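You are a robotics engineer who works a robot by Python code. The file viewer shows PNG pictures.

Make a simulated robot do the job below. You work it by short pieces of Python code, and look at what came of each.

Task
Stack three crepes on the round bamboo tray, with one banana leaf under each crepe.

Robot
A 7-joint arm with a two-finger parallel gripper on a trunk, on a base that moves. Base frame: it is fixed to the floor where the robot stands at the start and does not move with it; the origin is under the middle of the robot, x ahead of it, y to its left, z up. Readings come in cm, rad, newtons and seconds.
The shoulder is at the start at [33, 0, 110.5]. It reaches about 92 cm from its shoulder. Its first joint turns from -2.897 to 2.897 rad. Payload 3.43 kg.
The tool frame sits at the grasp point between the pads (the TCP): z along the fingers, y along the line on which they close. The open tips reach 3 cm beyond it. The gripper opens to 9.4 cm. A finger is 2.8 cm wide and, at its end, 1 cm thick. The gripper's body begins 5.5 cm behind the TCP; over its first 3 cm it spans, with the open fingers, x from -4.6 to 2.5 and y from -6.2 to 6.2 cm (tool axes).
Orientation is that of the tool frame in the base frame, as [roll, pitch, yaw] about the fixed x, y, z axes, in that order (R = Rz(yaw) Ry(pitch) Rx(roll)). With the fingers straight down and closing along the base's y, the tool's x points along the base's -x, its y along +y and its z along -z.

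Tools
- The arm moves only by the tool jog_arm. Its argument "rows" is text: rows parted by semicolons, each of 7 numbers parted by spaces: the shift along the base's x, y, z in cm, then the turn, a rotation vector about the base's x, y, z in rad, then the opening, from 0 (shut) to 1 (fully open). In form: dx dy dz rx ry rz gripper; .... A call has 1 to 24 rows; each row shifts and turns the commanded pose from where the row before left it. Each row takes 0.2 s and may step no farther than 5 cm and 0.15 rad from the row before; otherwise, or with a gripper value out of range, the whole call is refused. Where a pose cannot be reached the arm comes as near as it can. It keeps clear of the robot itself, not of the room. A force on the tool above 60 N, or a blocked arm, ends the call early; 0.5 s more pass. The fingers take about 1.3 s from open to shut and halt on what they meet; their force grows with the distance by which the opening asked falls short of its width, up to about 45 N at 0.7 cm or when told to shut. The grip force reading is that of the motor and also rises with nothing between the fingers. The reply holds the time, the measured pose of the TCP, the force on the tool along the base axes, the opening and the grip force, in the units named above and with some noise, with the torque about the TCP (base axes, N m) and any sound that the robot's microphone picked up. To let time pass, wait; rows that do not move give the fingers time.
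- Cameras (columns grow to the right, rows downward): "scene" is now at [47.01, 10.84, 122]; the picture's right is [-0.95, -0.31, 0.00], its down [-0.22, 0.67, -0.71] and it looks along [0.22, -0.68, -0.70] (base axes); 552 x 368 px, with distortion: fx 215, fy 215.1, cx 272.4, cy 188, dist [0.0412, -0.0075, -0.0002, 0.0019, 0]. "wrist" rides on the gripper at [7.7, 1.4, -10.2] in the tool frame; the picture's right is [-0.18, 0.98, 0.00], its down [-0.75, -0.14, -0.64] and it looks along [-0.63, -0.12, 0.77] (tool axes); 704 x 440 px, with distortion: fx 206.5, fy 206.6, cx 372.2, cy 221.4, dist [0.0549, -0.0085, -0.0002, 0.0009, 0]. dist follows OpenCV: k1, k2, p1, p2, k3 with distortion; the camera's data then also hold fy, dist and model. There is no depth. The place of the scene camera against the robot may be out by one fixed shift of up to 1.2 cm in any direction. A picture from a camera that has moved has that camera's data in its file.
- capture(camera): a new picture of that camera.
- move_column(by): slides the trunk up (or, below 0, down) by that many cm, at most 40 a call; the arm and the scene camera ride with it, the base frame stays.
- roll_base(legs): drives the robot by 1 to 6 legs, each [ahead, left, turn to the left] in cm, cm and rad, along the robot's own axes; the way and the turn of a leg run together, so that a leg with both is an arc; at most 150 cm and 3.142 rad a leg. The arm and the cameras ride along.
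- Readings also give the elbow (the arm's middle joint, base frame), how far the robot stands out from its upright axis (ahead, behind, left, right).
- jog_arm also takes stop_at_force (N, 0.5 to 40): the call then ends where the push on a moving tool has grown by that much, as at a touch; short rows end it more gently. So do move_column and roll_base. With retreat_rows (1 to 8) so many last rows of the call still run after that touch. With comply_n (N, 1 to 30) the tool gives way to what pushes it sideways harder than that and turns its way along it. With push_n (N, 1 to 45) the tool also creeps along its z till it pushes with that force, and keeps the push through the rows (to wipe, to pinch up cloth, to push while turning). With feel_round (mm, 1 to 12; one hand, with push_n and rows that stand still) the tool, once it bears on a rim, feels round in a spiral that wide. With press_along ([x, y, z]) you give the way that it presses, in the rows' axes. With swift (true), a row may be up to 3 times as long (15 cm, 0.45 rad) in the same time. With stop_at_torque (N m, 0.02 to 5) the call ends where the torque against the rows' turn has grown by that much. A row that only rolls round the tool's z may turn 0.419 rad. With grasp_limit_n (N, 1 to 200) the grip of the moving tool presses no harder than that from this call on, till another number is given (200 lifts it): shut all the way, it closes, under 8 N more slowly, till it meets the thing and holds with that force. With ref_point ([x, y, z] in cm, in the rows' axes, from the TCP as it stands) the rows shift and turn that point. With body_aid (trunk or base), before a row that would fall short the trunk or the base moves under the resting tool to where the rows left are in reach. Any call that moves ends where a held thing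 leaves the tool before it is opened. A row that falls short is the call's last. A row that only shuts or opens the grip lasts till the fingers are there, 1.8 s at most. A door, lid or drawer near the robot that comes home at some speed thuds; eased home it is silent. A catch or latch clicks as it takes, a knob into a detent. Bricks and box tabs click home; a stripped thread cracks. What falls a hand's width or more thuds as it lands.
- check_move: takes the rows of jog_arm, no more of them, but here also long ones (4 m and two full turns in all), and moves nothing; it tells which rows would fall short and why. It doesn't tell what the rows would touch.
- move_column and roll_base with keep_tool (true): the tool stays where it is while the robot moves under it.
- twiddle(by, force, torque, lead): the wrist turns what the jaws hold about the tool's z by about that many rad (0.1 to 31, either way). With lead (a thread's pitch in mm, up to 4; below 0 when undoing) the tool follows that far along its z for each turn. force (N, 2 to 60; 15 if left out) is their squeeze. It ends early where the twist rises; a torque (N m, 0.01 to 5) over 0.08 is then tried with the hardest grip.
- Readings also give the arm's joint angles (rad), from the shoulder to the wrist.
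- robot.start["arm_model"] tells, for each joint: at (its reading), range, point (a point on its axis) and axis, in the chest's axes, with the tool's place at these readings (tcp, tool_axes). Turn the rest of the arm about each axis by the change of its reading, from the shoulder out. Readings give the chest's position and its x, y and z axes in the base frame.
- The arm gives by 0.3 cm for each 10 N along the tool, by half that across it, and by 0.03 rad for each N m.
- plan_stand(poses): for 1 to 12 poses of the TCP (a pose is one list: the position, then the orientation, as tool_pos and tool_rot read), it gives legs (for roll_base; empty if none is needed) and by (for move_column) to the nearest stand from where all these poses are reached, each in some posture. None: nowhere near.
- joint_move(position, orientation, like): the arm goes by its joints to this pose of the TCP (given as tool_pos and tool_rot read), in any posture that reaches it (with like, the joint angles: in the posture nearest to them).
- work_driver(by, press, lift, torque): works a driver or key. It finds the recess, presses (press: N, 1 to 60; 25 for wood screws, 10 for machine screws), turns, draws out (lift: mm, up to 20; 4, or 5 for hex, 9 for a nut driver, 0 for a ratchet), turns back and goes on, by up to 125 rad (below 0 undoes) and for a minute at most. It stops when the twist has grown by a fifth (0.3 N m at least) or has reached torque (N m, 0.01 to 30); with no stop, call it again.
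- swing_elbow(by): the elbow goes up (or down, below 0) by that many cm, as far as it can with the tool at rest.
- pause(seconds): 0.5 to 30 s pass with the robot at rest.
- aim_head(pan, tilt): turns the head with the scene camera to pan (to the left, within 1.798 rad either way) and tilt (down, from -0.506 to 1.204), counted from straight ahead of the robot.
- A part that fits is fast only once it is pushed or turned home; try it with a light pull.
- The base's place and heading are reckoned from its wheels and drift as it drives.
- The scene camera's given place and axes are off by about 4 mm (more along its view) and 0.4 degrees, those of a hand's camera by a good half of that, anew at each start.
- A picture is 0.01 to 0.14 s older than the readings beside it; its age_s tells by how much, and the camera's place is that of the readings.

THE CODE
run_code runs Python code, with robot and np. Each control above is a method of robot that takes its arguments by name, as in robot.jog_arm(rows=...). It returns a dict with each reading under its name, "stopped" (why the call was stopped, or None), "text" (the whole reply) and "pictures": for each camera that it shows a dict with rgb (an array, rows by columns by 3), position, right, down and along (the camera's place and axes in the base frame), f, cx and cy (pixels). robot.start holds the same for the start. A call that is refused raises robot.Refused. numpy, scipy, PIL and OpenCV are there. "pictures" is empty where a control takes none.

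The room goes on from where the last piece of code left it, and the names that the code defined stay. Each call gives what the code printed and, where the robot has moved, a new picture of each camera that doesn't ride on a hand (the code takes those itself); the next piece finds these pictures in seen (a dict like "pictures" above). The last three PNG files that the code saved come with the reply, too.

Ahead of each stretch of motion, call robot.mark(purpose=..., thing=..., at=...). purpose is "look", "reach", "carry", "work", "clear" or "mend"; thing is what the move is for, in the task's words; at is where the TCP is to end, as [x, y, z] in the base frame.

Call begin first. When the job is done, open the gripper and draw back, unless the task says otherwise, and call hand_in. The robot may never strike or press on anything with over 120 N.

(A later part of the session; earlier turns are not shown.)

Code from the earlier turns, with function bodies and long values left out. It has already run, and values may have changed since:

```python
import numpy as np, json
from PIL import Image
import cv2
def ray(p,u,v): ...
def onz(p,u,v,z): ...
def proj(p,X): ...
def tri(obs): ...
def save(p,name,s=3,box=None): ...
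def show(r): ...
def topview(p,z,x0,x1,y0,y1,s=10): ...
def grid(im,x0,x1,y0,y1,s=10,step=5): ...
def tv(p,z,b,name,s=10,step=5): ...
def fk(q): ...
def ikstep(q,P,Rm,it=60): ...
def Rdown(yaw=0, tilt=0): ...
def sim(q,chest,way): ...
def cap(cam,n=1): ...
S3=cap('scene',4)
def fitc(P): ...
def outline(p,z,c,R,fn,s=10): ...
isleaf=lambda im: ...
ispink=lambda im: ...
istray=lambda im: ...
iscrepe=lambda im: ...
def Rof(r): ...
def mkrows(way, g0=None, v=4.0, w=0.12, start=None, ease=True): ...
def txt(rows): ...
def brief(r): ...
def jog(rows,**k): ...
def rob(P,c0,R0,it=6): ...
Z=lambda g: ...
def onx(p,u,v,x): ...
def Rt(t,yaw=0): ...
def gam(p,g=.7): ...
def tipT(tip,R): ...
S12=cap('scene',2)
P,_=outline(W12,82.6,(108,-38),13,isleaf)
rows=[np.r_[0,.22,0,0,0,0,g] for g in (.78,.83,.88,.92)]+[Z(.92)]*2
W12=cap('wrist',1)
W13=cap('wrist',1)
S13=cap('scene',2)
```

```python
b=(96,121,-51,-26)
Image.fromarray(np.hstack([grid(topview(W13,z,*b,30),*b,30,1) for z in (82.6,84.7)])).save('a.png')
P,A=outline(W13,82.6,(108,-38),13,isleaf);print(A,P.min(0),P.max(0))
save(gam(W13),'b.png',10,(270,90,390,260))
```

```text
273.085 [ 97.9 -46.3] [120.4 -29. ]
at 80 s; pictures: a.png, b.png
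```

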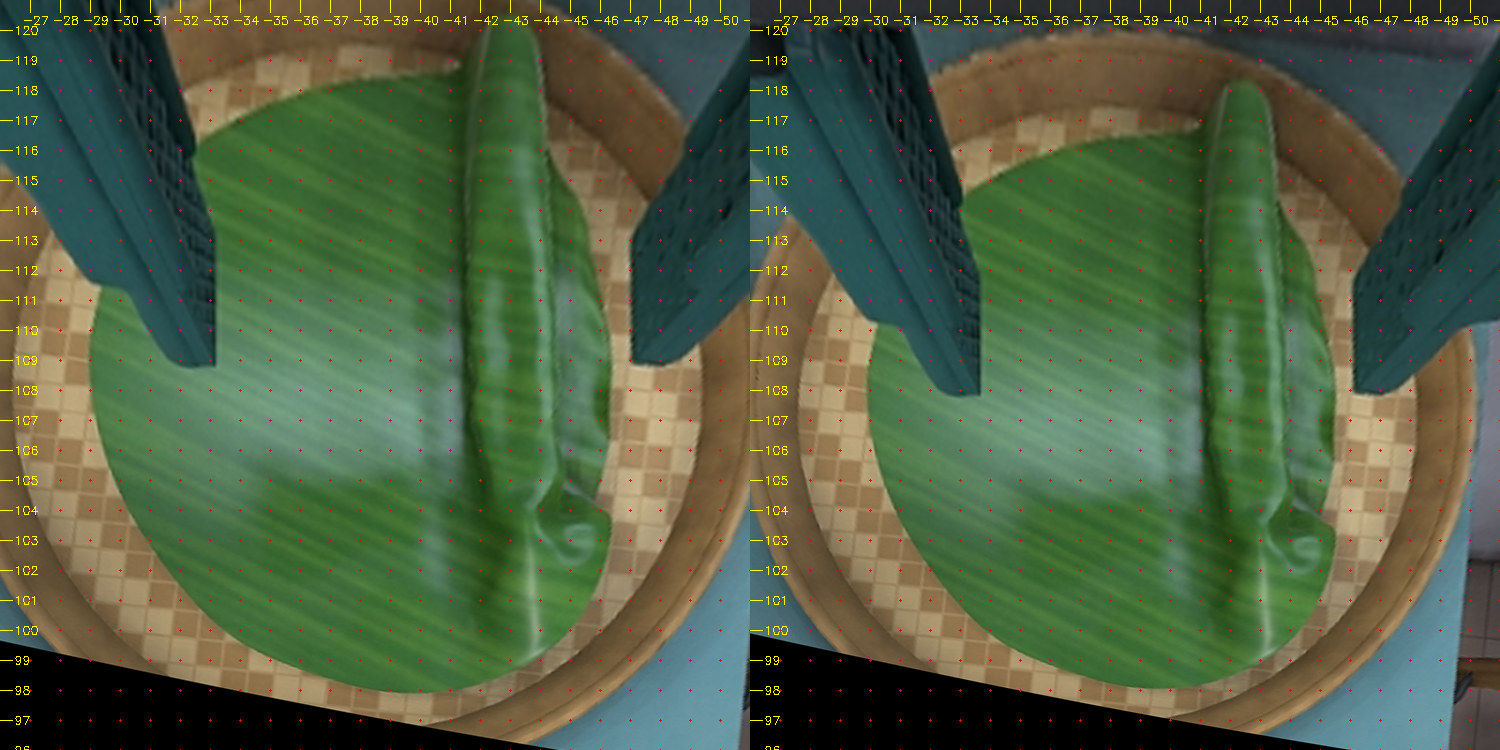

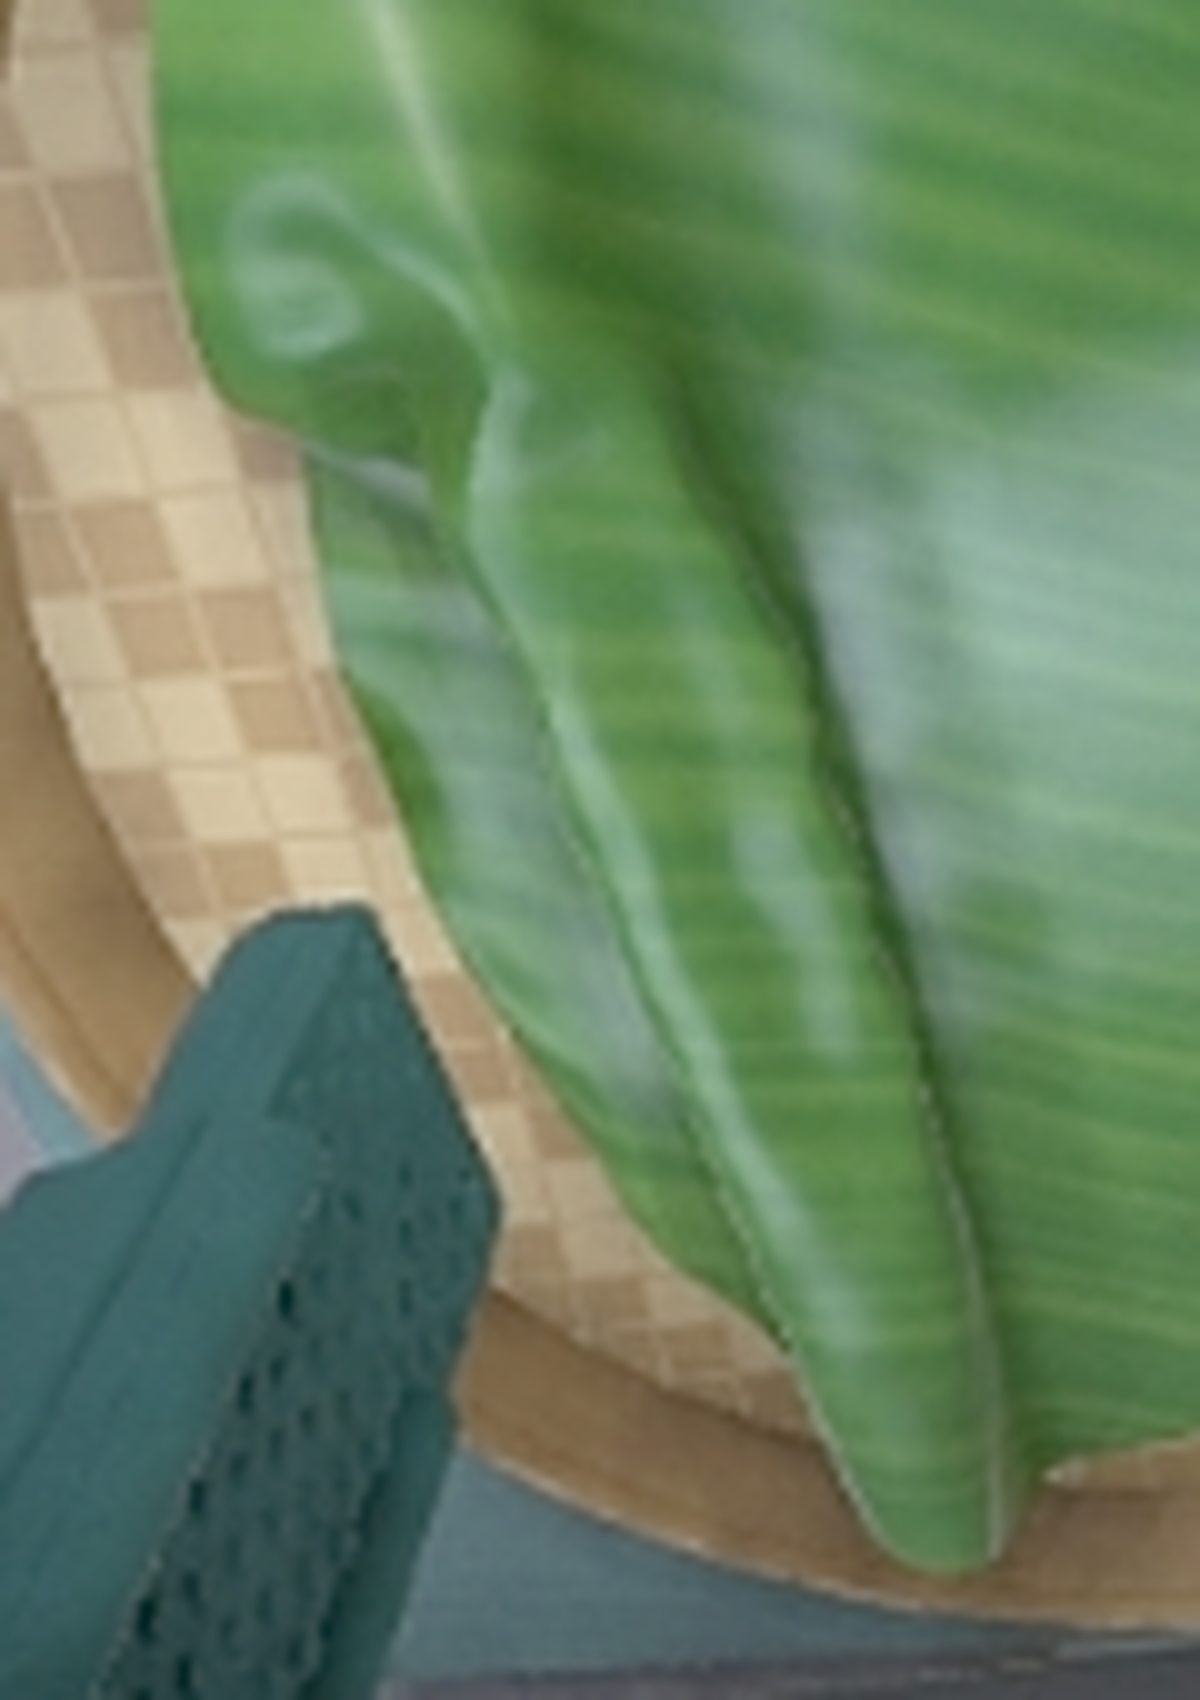

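```python
robot.mark(purpose='mend',thing='banana leaf',at=[109.3,-39.6,85.6])
r=jog(mkrows([((108.6,-39.2,90),Rt(-.015),.03),((109.3,-39.5,87.0),Rt(-.015),.03),((109.3,-39.5,86.1),Rt(-.015),.03)],v=1.0),grasp_limit_n=200)
r=jog([np.r_[0,0,-0.1,0,0,0,.03]]*10,stop_at_force=3)
n=14
rows=[Z(.03)]*3+[np.r_[0,-2.8/n if i>0 else 0,0,0,0,0,min(.03+.87*(i+1)/n,.9)] for i in range(n+1)]+[Z(.9)]*2
r=jog(rows,push_n=8)
W14=cap('wrist',1);save(gam(W14),'b.png',4,(240,0,560,260))
S14=cap('scene',2);save(S14,'c.png',8,(345,60,505,180))
```

```text
t 82.4 pos [109.18, -39.57, 86.15] rot [-3.132, -0.004, -3.141] F [-0.1, -0.2, -0.2] T [0.0, -0.02, 0.0] open 0.39 gf 0.3 elbow [76.2, -48.61, 109.94] stop None
   > joints allow a turn about the tool's z of: [2.443, -3.491]
t 84.2 pos [109.36, -39.6, 85.69] rot [-3.134, -0.004, -3.139] F [-0.3, 0.5, 1.1] T [-0.02, 0.02, 0.02] open 0.0 gf 24.5 elbow [76.36, -48.81, 109.82] stop stopped in row 7: the force on the tool changed by as much as was asked; the commanded pose now lies on the row's line, as far along as the tool got
   > joints allow a turn about the tool's z of: [2.443, -3.491]
   > stopped in row 7: the force on the tool changed by as much as was asked; the commanded pose now lies on the row's line, as far along as the tool got
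t 88.8 pos [109.3, -42.06, 85.68] rot [3.141, 0.004, 3.141] F [-0.5, 3.8, 7.3] T [0.29, 0.03, -0.04] open 8.45 gf 1.2 elbow [76.01, -48.61, 109.03] stop None
   > mean force: [0.13, 3.65, 7.73]
   > joints allow a turn about the tool's z of: [2.443, -3.491]
at 89 s; pictures: scene, b.png, c.png
```

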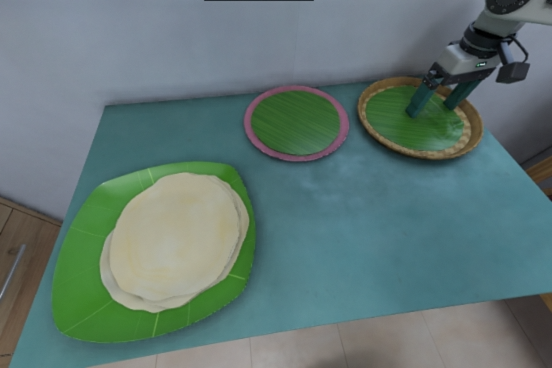

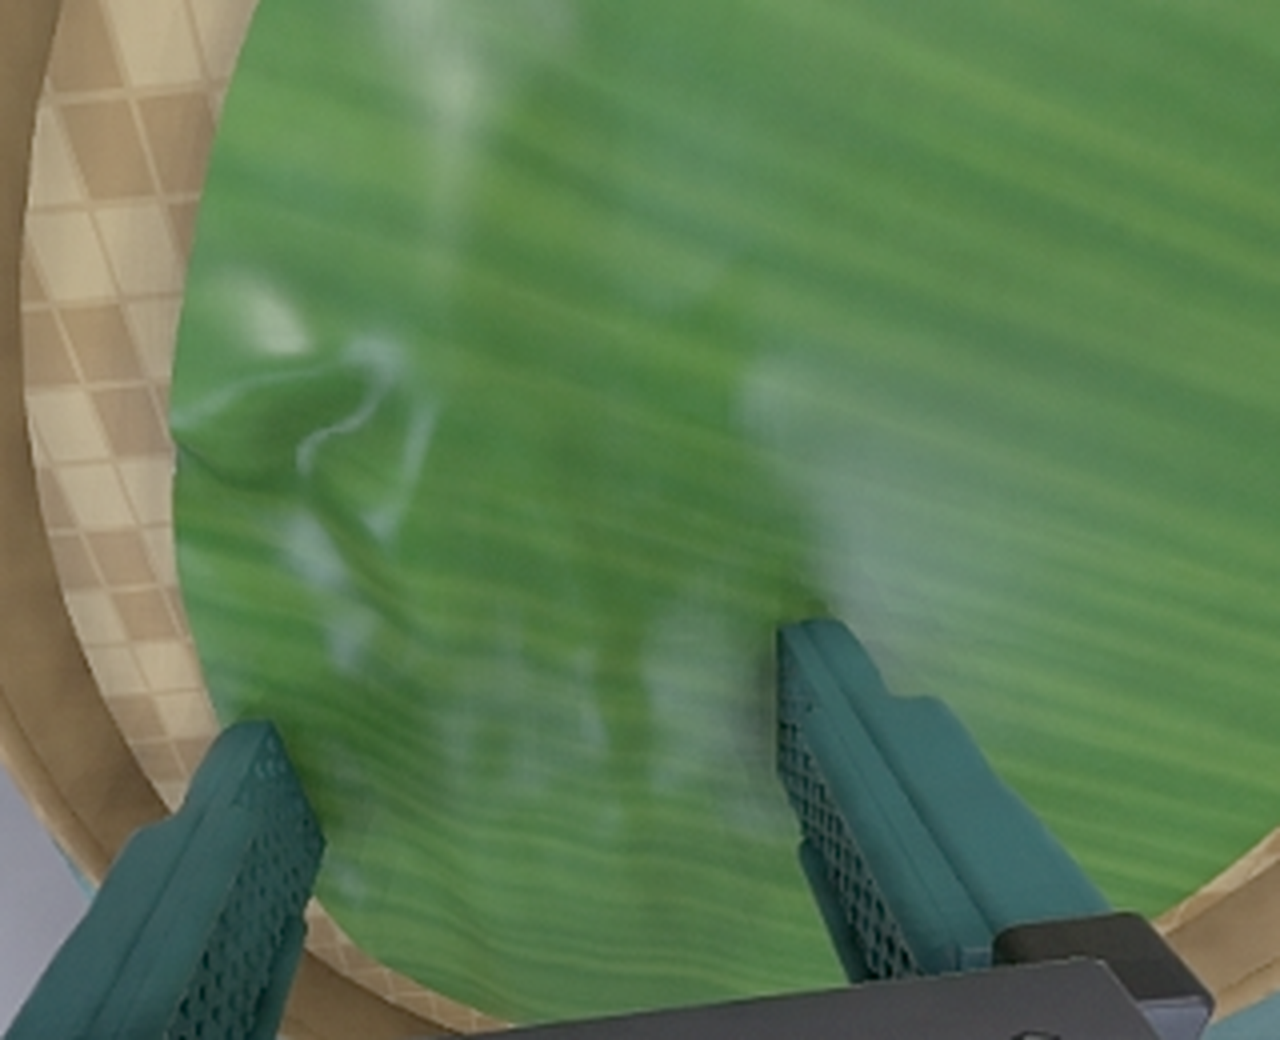

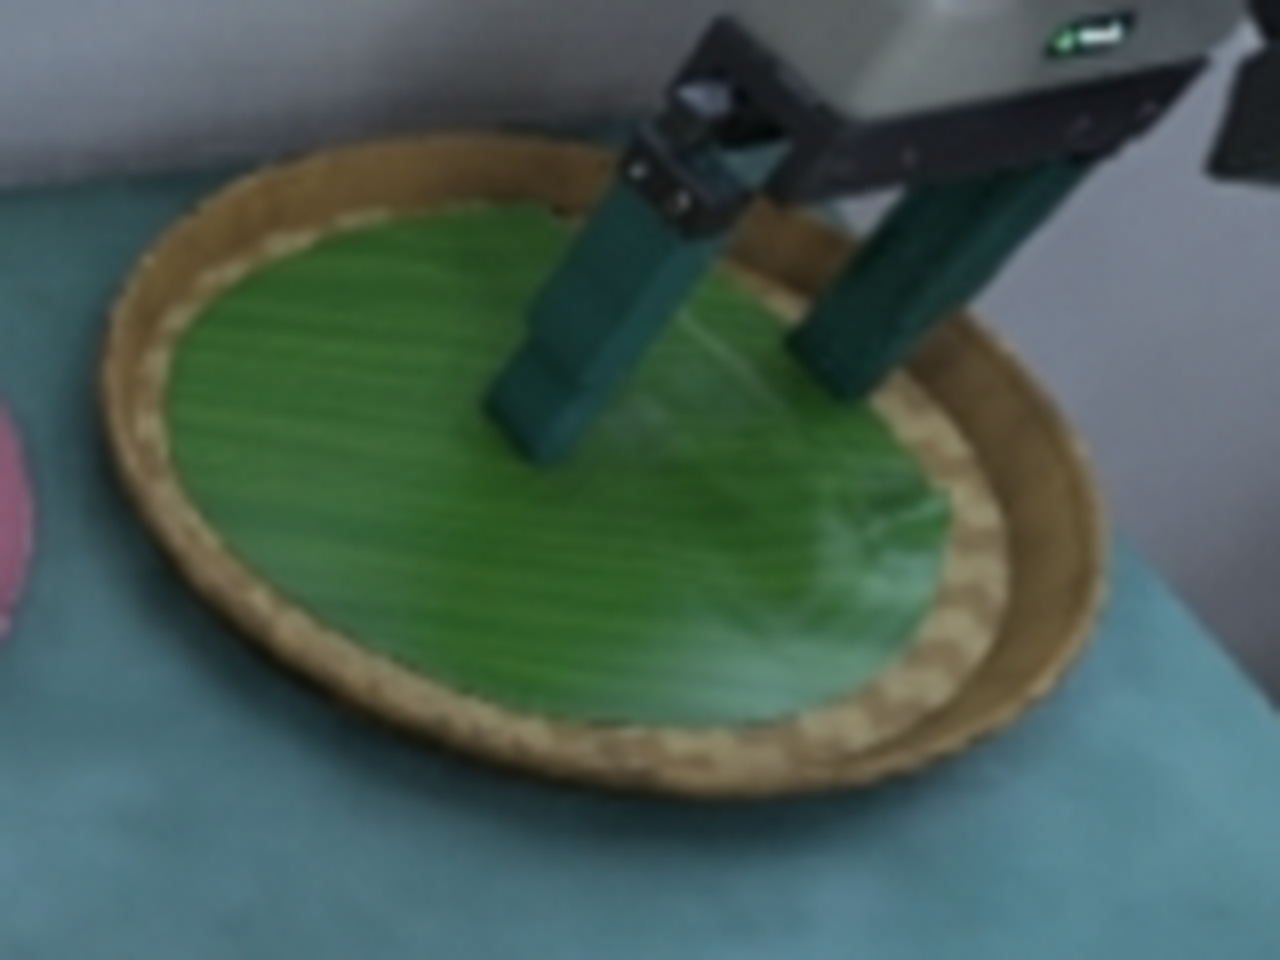

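```python
robot.mark(purpose='clear',thing='banana leaf',at=[107,-38,94])
r=jog(mkrows([((109.2,-42.0,88.0),Rt(0),.9),((107.0,-38.5,93.5),Rt(0),.9)],v=1.8))
W15=cap('wrist',1);save(gam(W15),'b.png',4,(240,0,600,260))
S15=cap('scene',2);save(S15,'c.png',8,(345,60,505,180))
P,A=outline(W15,82.6,(108,-38),13,isleaf);print(A,P.min(0),P.max(0))
```

```text
t 90.6 pos [106.94, -38.94, 93.17] rot [-3.122, -0.003, 3.14] F [0.7, 0.0, -0.5] T [-0.02, -0.01, 0.0] open 8.45 gf 0.1 elbow [74.44, -49.04, 114.18] stop None
   > joints allow a turn about the tool's z of: [2.443, -3.491]
286.65999999999997 [ 98.1 -46.4] [119.5 -27.5]
at 91 s; pictures: scene, b.png, c.png
```

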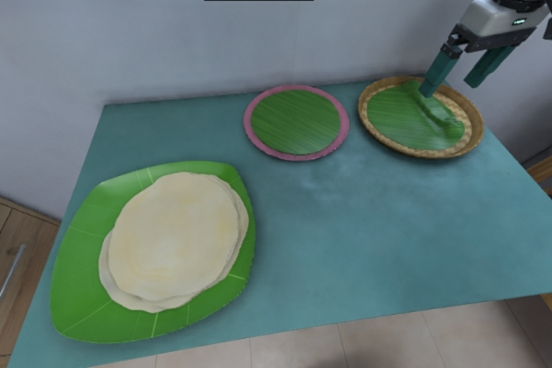

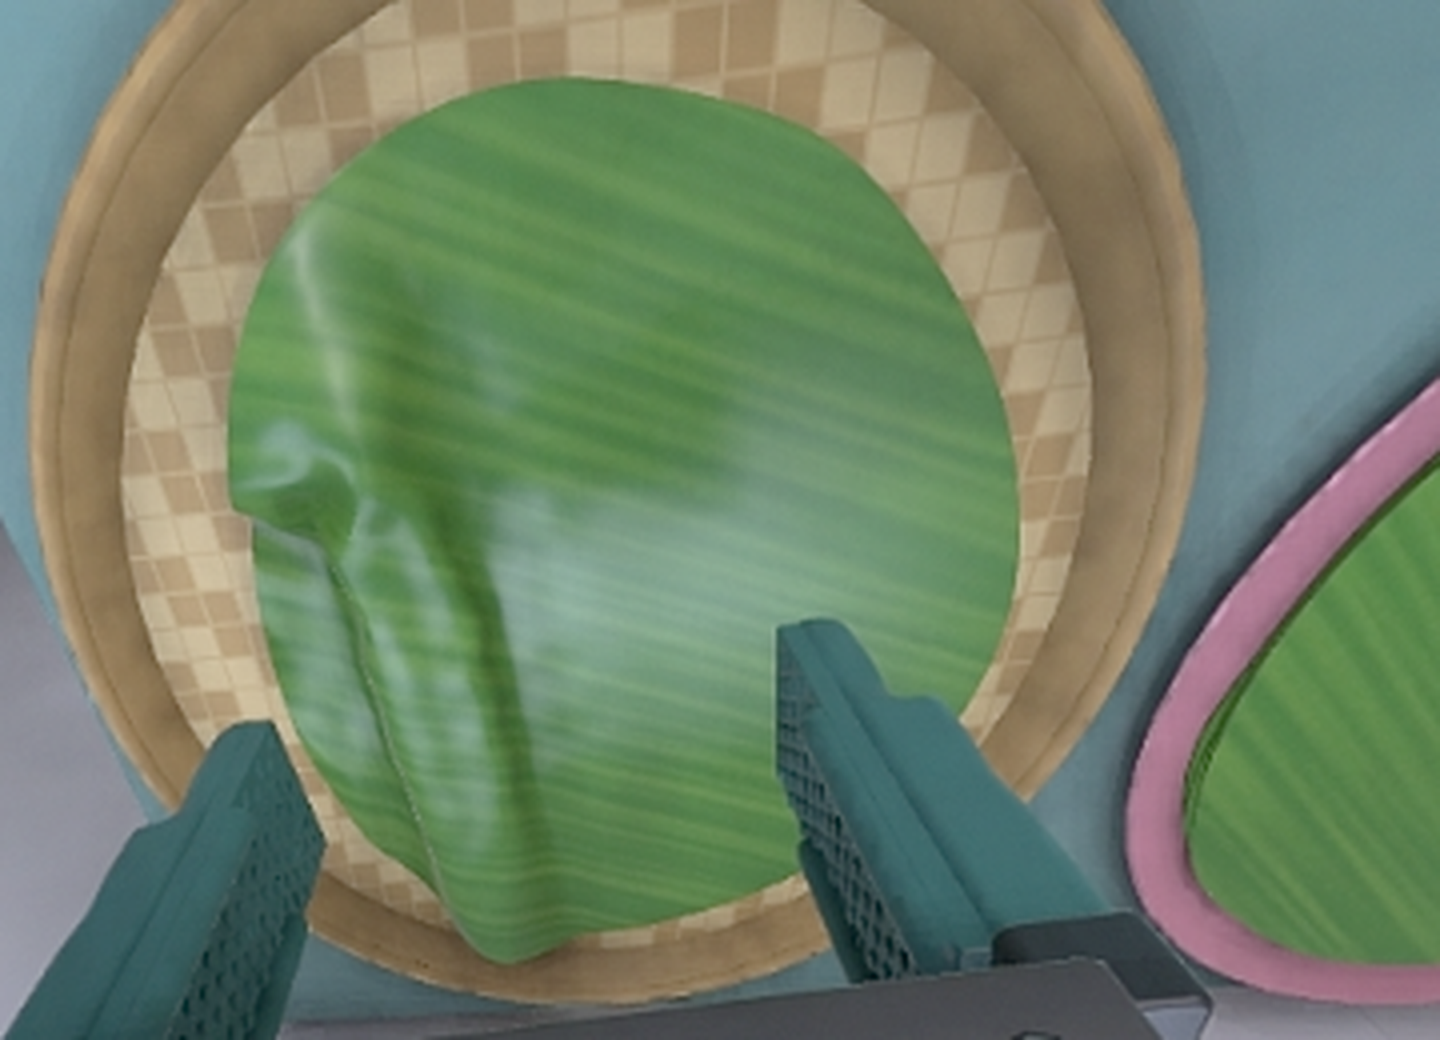

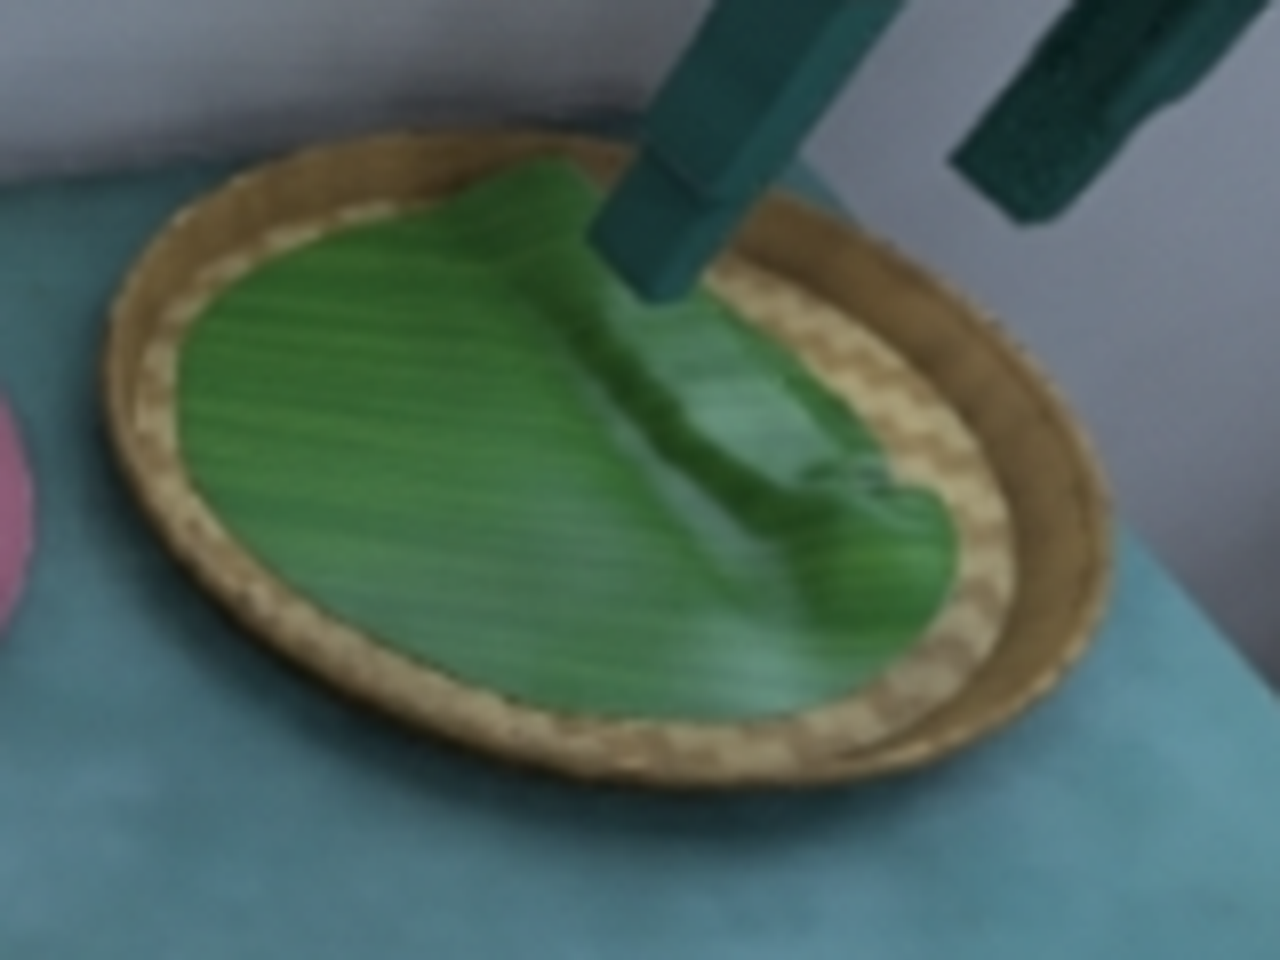

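```python
print(S15['position'])
robot.mark(purpose='reach',thing='crepe',at=[94,8.5,87.5])
rows=mkrows([((103,-22,98),Rt(0),.7),((97.5,-1,98),Rt(0),.55)],v=4.2)
print(robot.check_move(rows=txt(rows))['text'])
r=jog(rows)
W16=cap('wrist',2);save(W16,'a.png',2)
r=jog(mkrows([((94.3,8.5,93.5),Rt(0),.55)],v=3.5))
W17=cap('wrist',2);save(W17,'b.png',2)
S17=cap('scene',2)
```

```text
[ 78.79   2.8  118.38]
every row is in reach
t 93.6 pos [97.42, -0.9, 98.12] rot [3.133, -0.007, -3.14] F [-0.7, 0.0, 1.3] T [0.02, 0.01, 0.0] open 5.1 gf 0.1 elbow [90.39, -34.27, 120.53] stop None
   > joints allow a turn about the tool's z of: [1.396, -4.712]
t 95.1 pos [94.44, 8.61, 93.39] rot [3.14, 0.002, -3.139] F [0.6, -0.3, 0.0] T [-0.05, 0.02, -0.01] open 5.1 gf 0.0 elbow [95.07, -25.42, 118.61] stop None
   > joints allow a turn about the tool's z of: [1.047, -4.887]
at 95 s; pictures: scene, a.png, b.png
```

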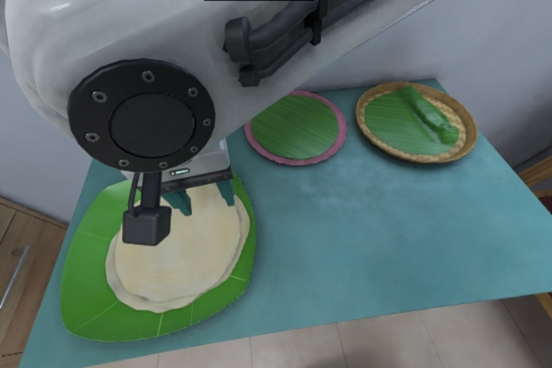

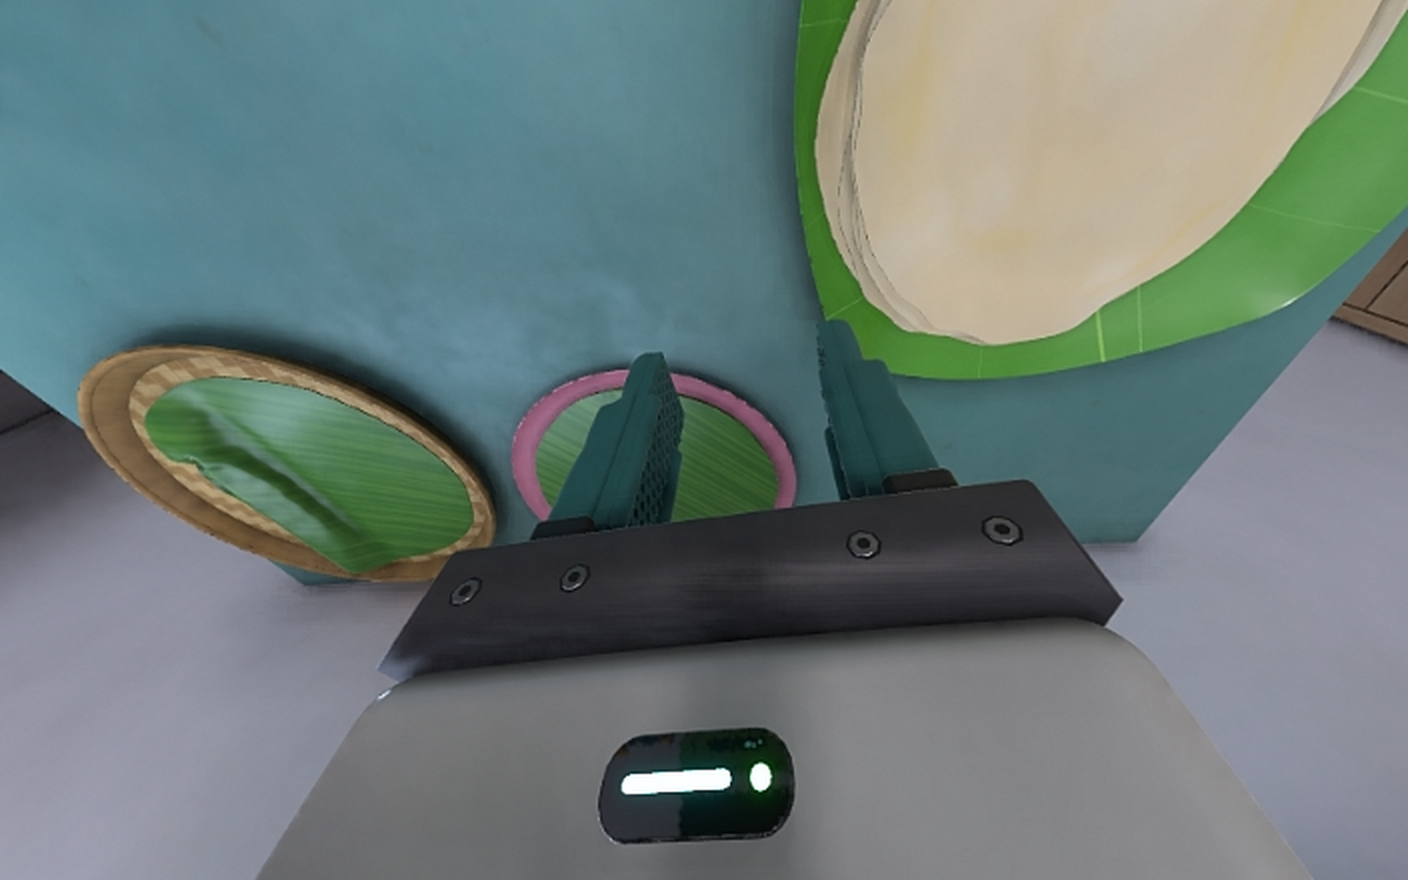

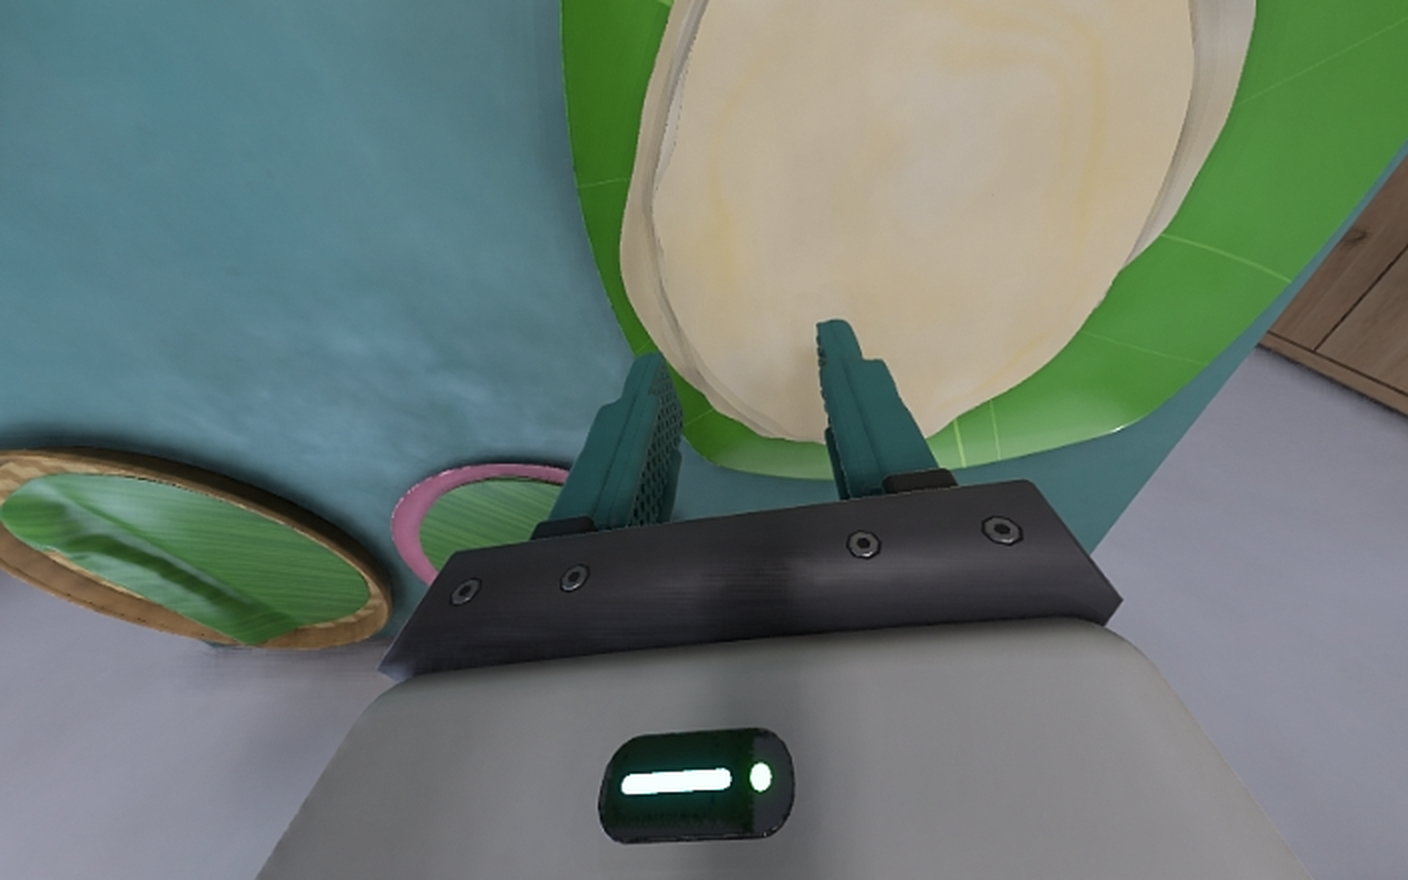

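```python
def enh(im):
    g=im.astype(float);m=cv2.GaussianBlur(g,(0,0),25);return np.clip(150+(g-m)*4+(m-150)*.6,0,255).astype('u1')
b=(81,109,0,29)
Image.fromarray(np.hstack([grid(enh(topview(p_,84.5,*b,25)),*b,25,1) for p_ in (W16,W17)])).save('a.png')
Image.fromarray(np.hstack([grid(enh(topview(p_,84.5,*b,25)),*b,25,1) for p_ in (S3,)])).save('b.png')
def height(pa,pb,x,y,h=1.5,zs=np.arange(82,87,.1)):
    best=[]
    for z in zs:
        bb=(x-h,x+h,y-h,y+h);A=topview(pa,z,*bb,10).astype(float);B=topview(pb,z,*bb,10).astype(float)
        f=lambda A:np.r_[(A.mean(2)-A.mean()).ravel(),2*((A[...,0]-A[...,2])-(A[...,0]-A[...,2]).mean()).ravel()]
        best.append(np.corrcoef(f(A),f(B))[0,1])
    i=int(np.nanargmax(best));return round(float(zs[i]),1),round(float(best[i]),2)
for x,y in [(91,5.5),(94,4.8),(97,5),(100,6.5),(94,3),(94,8),(96,8),(100,13),(103,9),(105,15),(102,22),(96,25),(106.5,20),(93,2)]:
    print((x,y),height(W16,W17,x,y),height(W17,S3,x,y))
```

```text
(91, 5.5) (83.8, 0.91) (85.1, 0.87)
(94, 4.8) (84.1, 0.93) (83.8, 0.76)
(97, 5) (83.9, 0.82) (82.9, 0.84)
(100, 6.5) (83.8, 0.98) (82.3, 0.9)
(94, 3) (84.1, 0.96) (83.9, 0.94)
(94, 8) (83.2, 0.93) (84.1, 0.87)
(96, 8) (83.2, 0.91) (84.0, 0.8)
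(100, 13) (86.9, 0.13) (86.9, -0.18)
(103, 9) (83.8, 0.93) (82.0, 0.71)
(105, 15) (83.9, 0.26) (83.7, 0.17)
(102, 22) (84.2, 0.97) (86.9, 0.9)
(96, 25) (82.7, 0.98) (82.9, 0.79)
(106.5, 20) (84.4, 0.66) (84.7, 0.39)
(93, 2) (84.1, 0.97) (84.1, 0.94)
at 95 s; pictures: a.png, b.png
```

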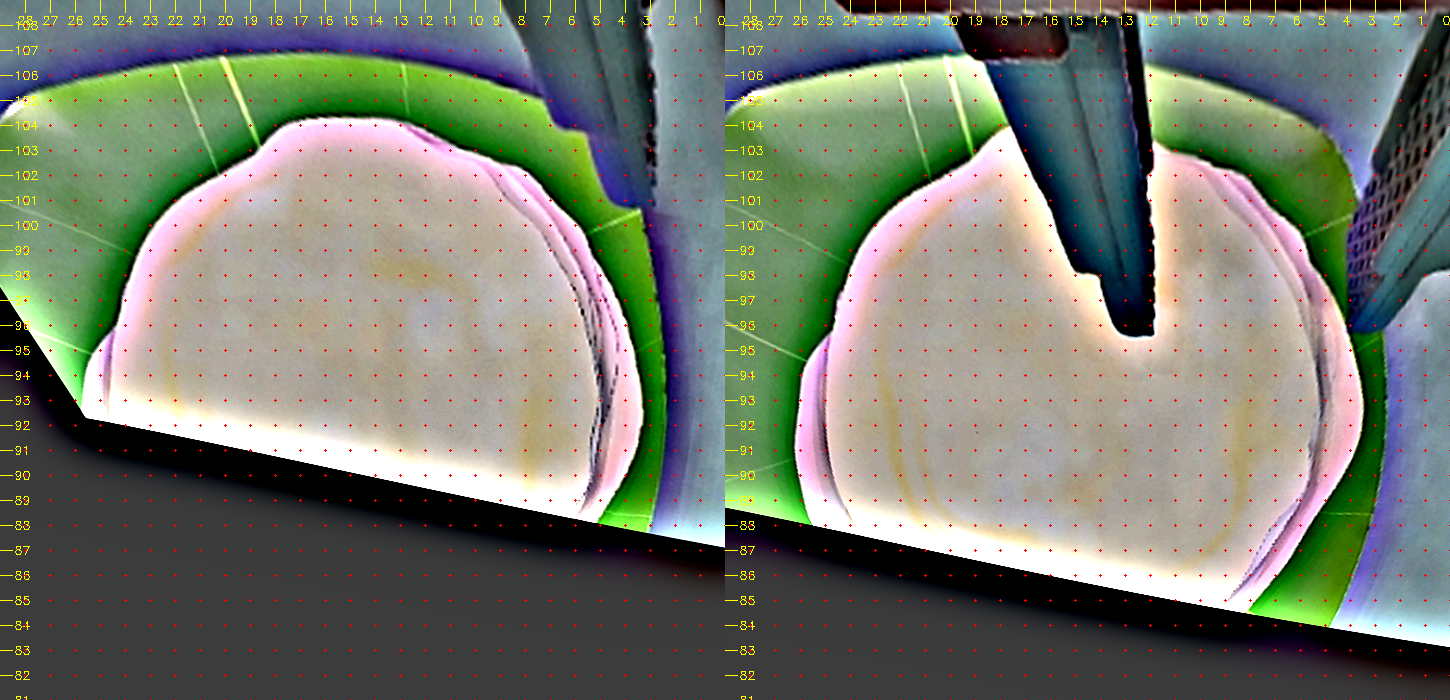

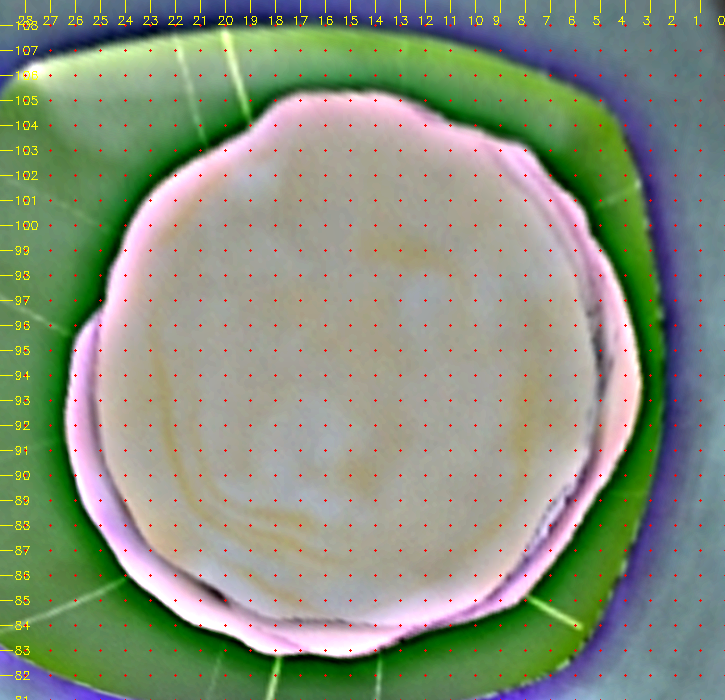

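```python
def prof(pa,pb,x0,x1,y,h=1.2,zs=np.arange(82,85.5,.05),ch='y'):
    best=[]
    for z in zs:
        bb=(x0,x1,y-h,y+h);out=[]
        for p_ in (pa,pb):
            A=topview(p_,z,*bb,12).astype(float)
            v=(A[...,0]-A[...,2])/A.mean(2) if ch=='y' else A.mean(2)
            v=cv2.GaussianBlur(v,(0,0),1.2);v=v-v.mean(1,keepdims=True);out.append(v.ravel())
        best.append(np.corrcoef(*out)[0,1])
    i=int(np.nanargmax(best));return round(float(zs[i]),2),round(float(best[i]),2)
print('streak 22',prof(W16,W17,92.5,96,22.6,1.0))
print('streak 21',prof(W16,W17,98,101,21.5,1.0))
print('left edge',prof(W16,W17,92.5,94.5,25.5,.7,ch='g'),prof(W16,W17,96.5,99,24.8,1,ch='g'))
print('mid',prof(W16,W17,91,95,13.4,1.5))
print('streak 8',prof(W16,W17,90,96,8,1.3))
print('right edge',prof(W16,W17,92,96,5.4,.5,ch='g'))
save(dict(rgb=enh(W17['rgb'])),'a.png',7,(290,0,400,230))
save(dict(rgb=enh(W17['rgb'])),'b.png',7,(500,0,650,200))
save(dict(rgb=enh(W16['rgb'])),'c.png',7,(390,0,500,190))
```

```text
streak 22 (82.95, 0.99)
streak 21 (82.75, 0.98)
left edge (83.05, 0.98) (82.65, 1.0)
mid (83.0, 0.99)
streak 8 (83.1, 0.98)
right edge (84.05, 0.97)
at 95 s; pictures: a.png, b.png, c.png
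```

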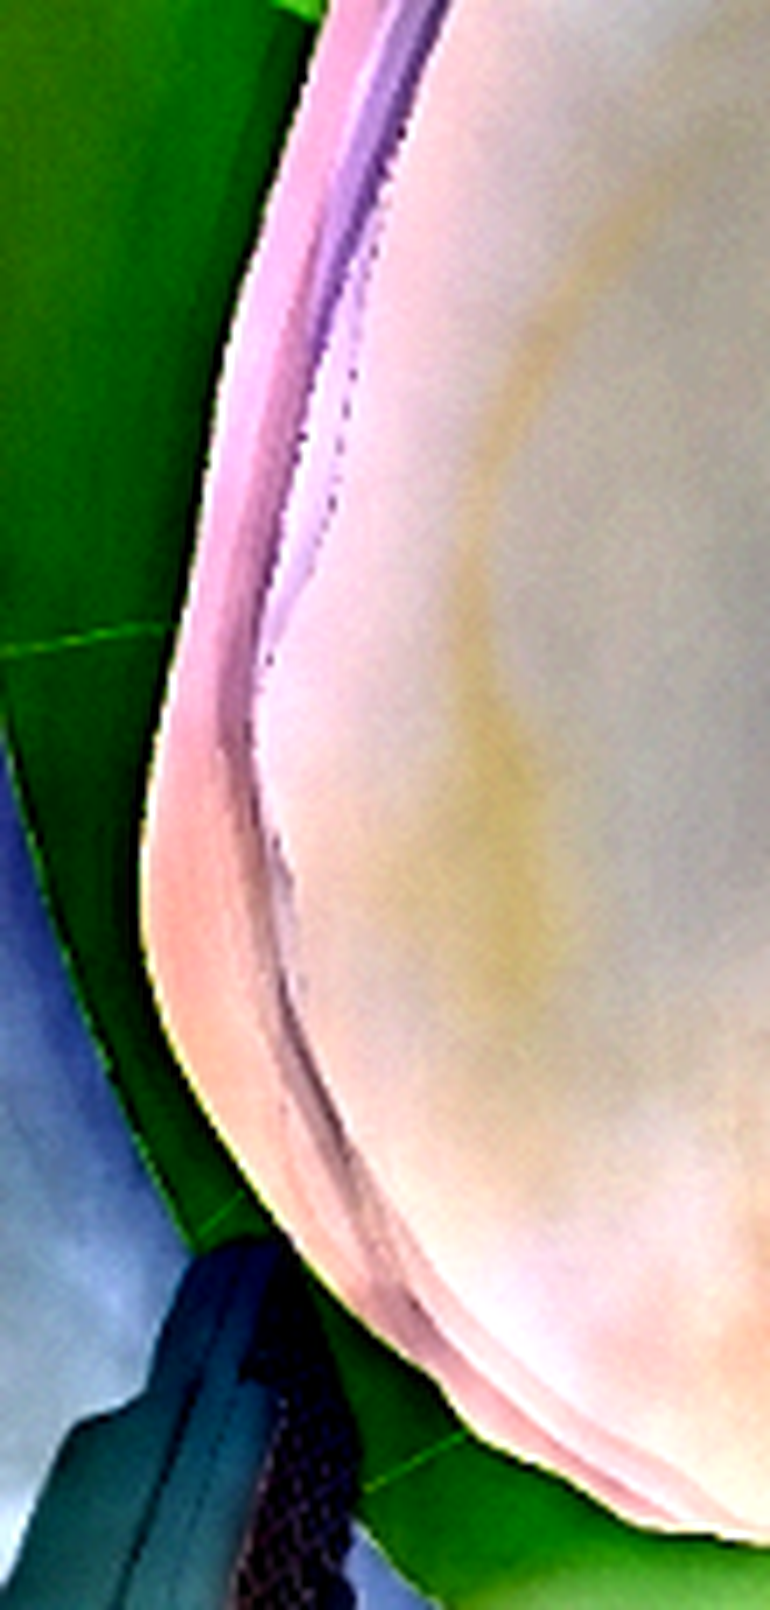

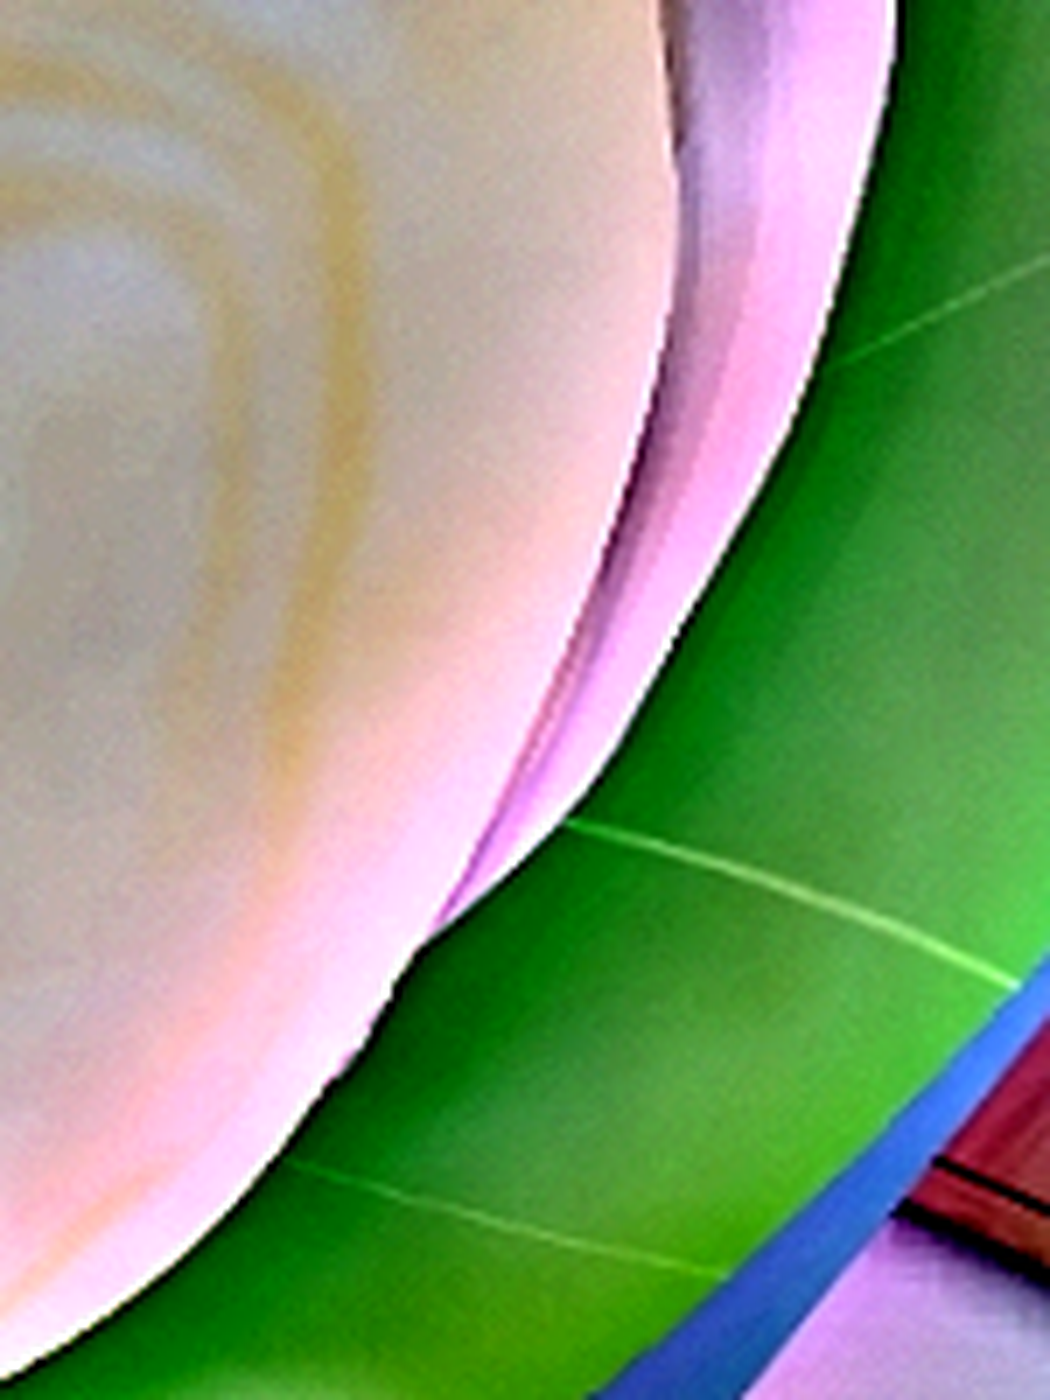

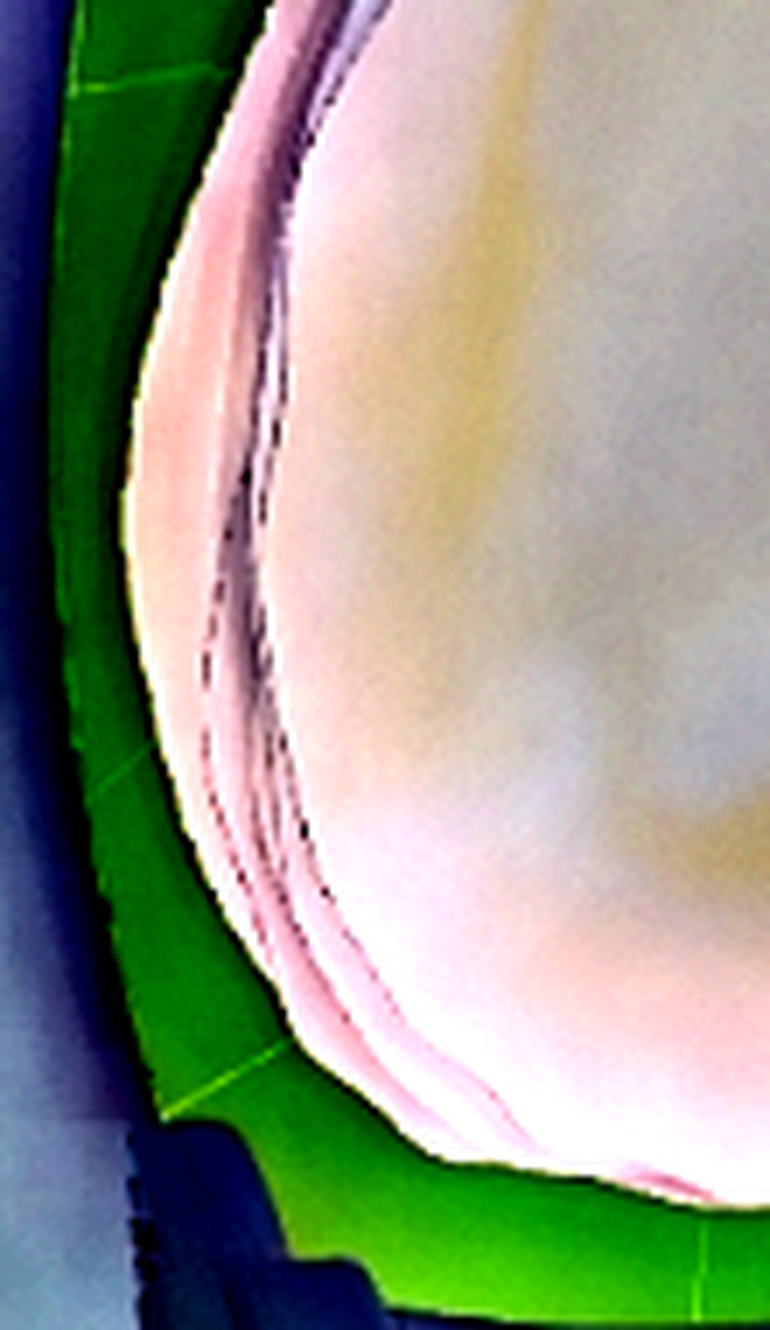

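```python
g=.45
r=jog(mkrows([((94.0,9.1,87.6),Rt(0),g)],v=2.5))
r=jog([np.r_[0,0,-0.1,0,0,0,g]]*16,stop_at_force=1.5)
W18=cap('wrist',1);save(W18,'a.png',4,(220,40,560,280))
```

```text
t 96.3 pos [93.93, 9.1, 87.49] rot [-3.135, -0.003, -3.139] F [-0.9, 0.6, 0.0] T [0.0, 0.04, 0.01] open 4.21 gf 0.0 elbow [96.29, -24.55, 115.04] stop None
   > joints allow a turn about the tool's z of: [1.047, -4.887]
t 98.1 pos [93.99, 9.03, 87.06] rot [-3.134, -0.003, -3.139] F [0.2, 1.6, 1.0] T [-0.03, -0.04, 0.0] open 4.21 gf 0.0 elbow [96.2, -24.47, 114.95] stop stopped in row 6: the force on the tool changed by as much as was asked; the commanded pose now lies on the row's line, as far along as the tool got
   > joints allow a turn about the tool's z of: [1.047, -4.887]
   > stopped in row 6: the force on the tool changed by as much as was asked; the commanded pose now lies on the row's line, as far along as the tool got
at 98 s; pictures: scene, a.png
```

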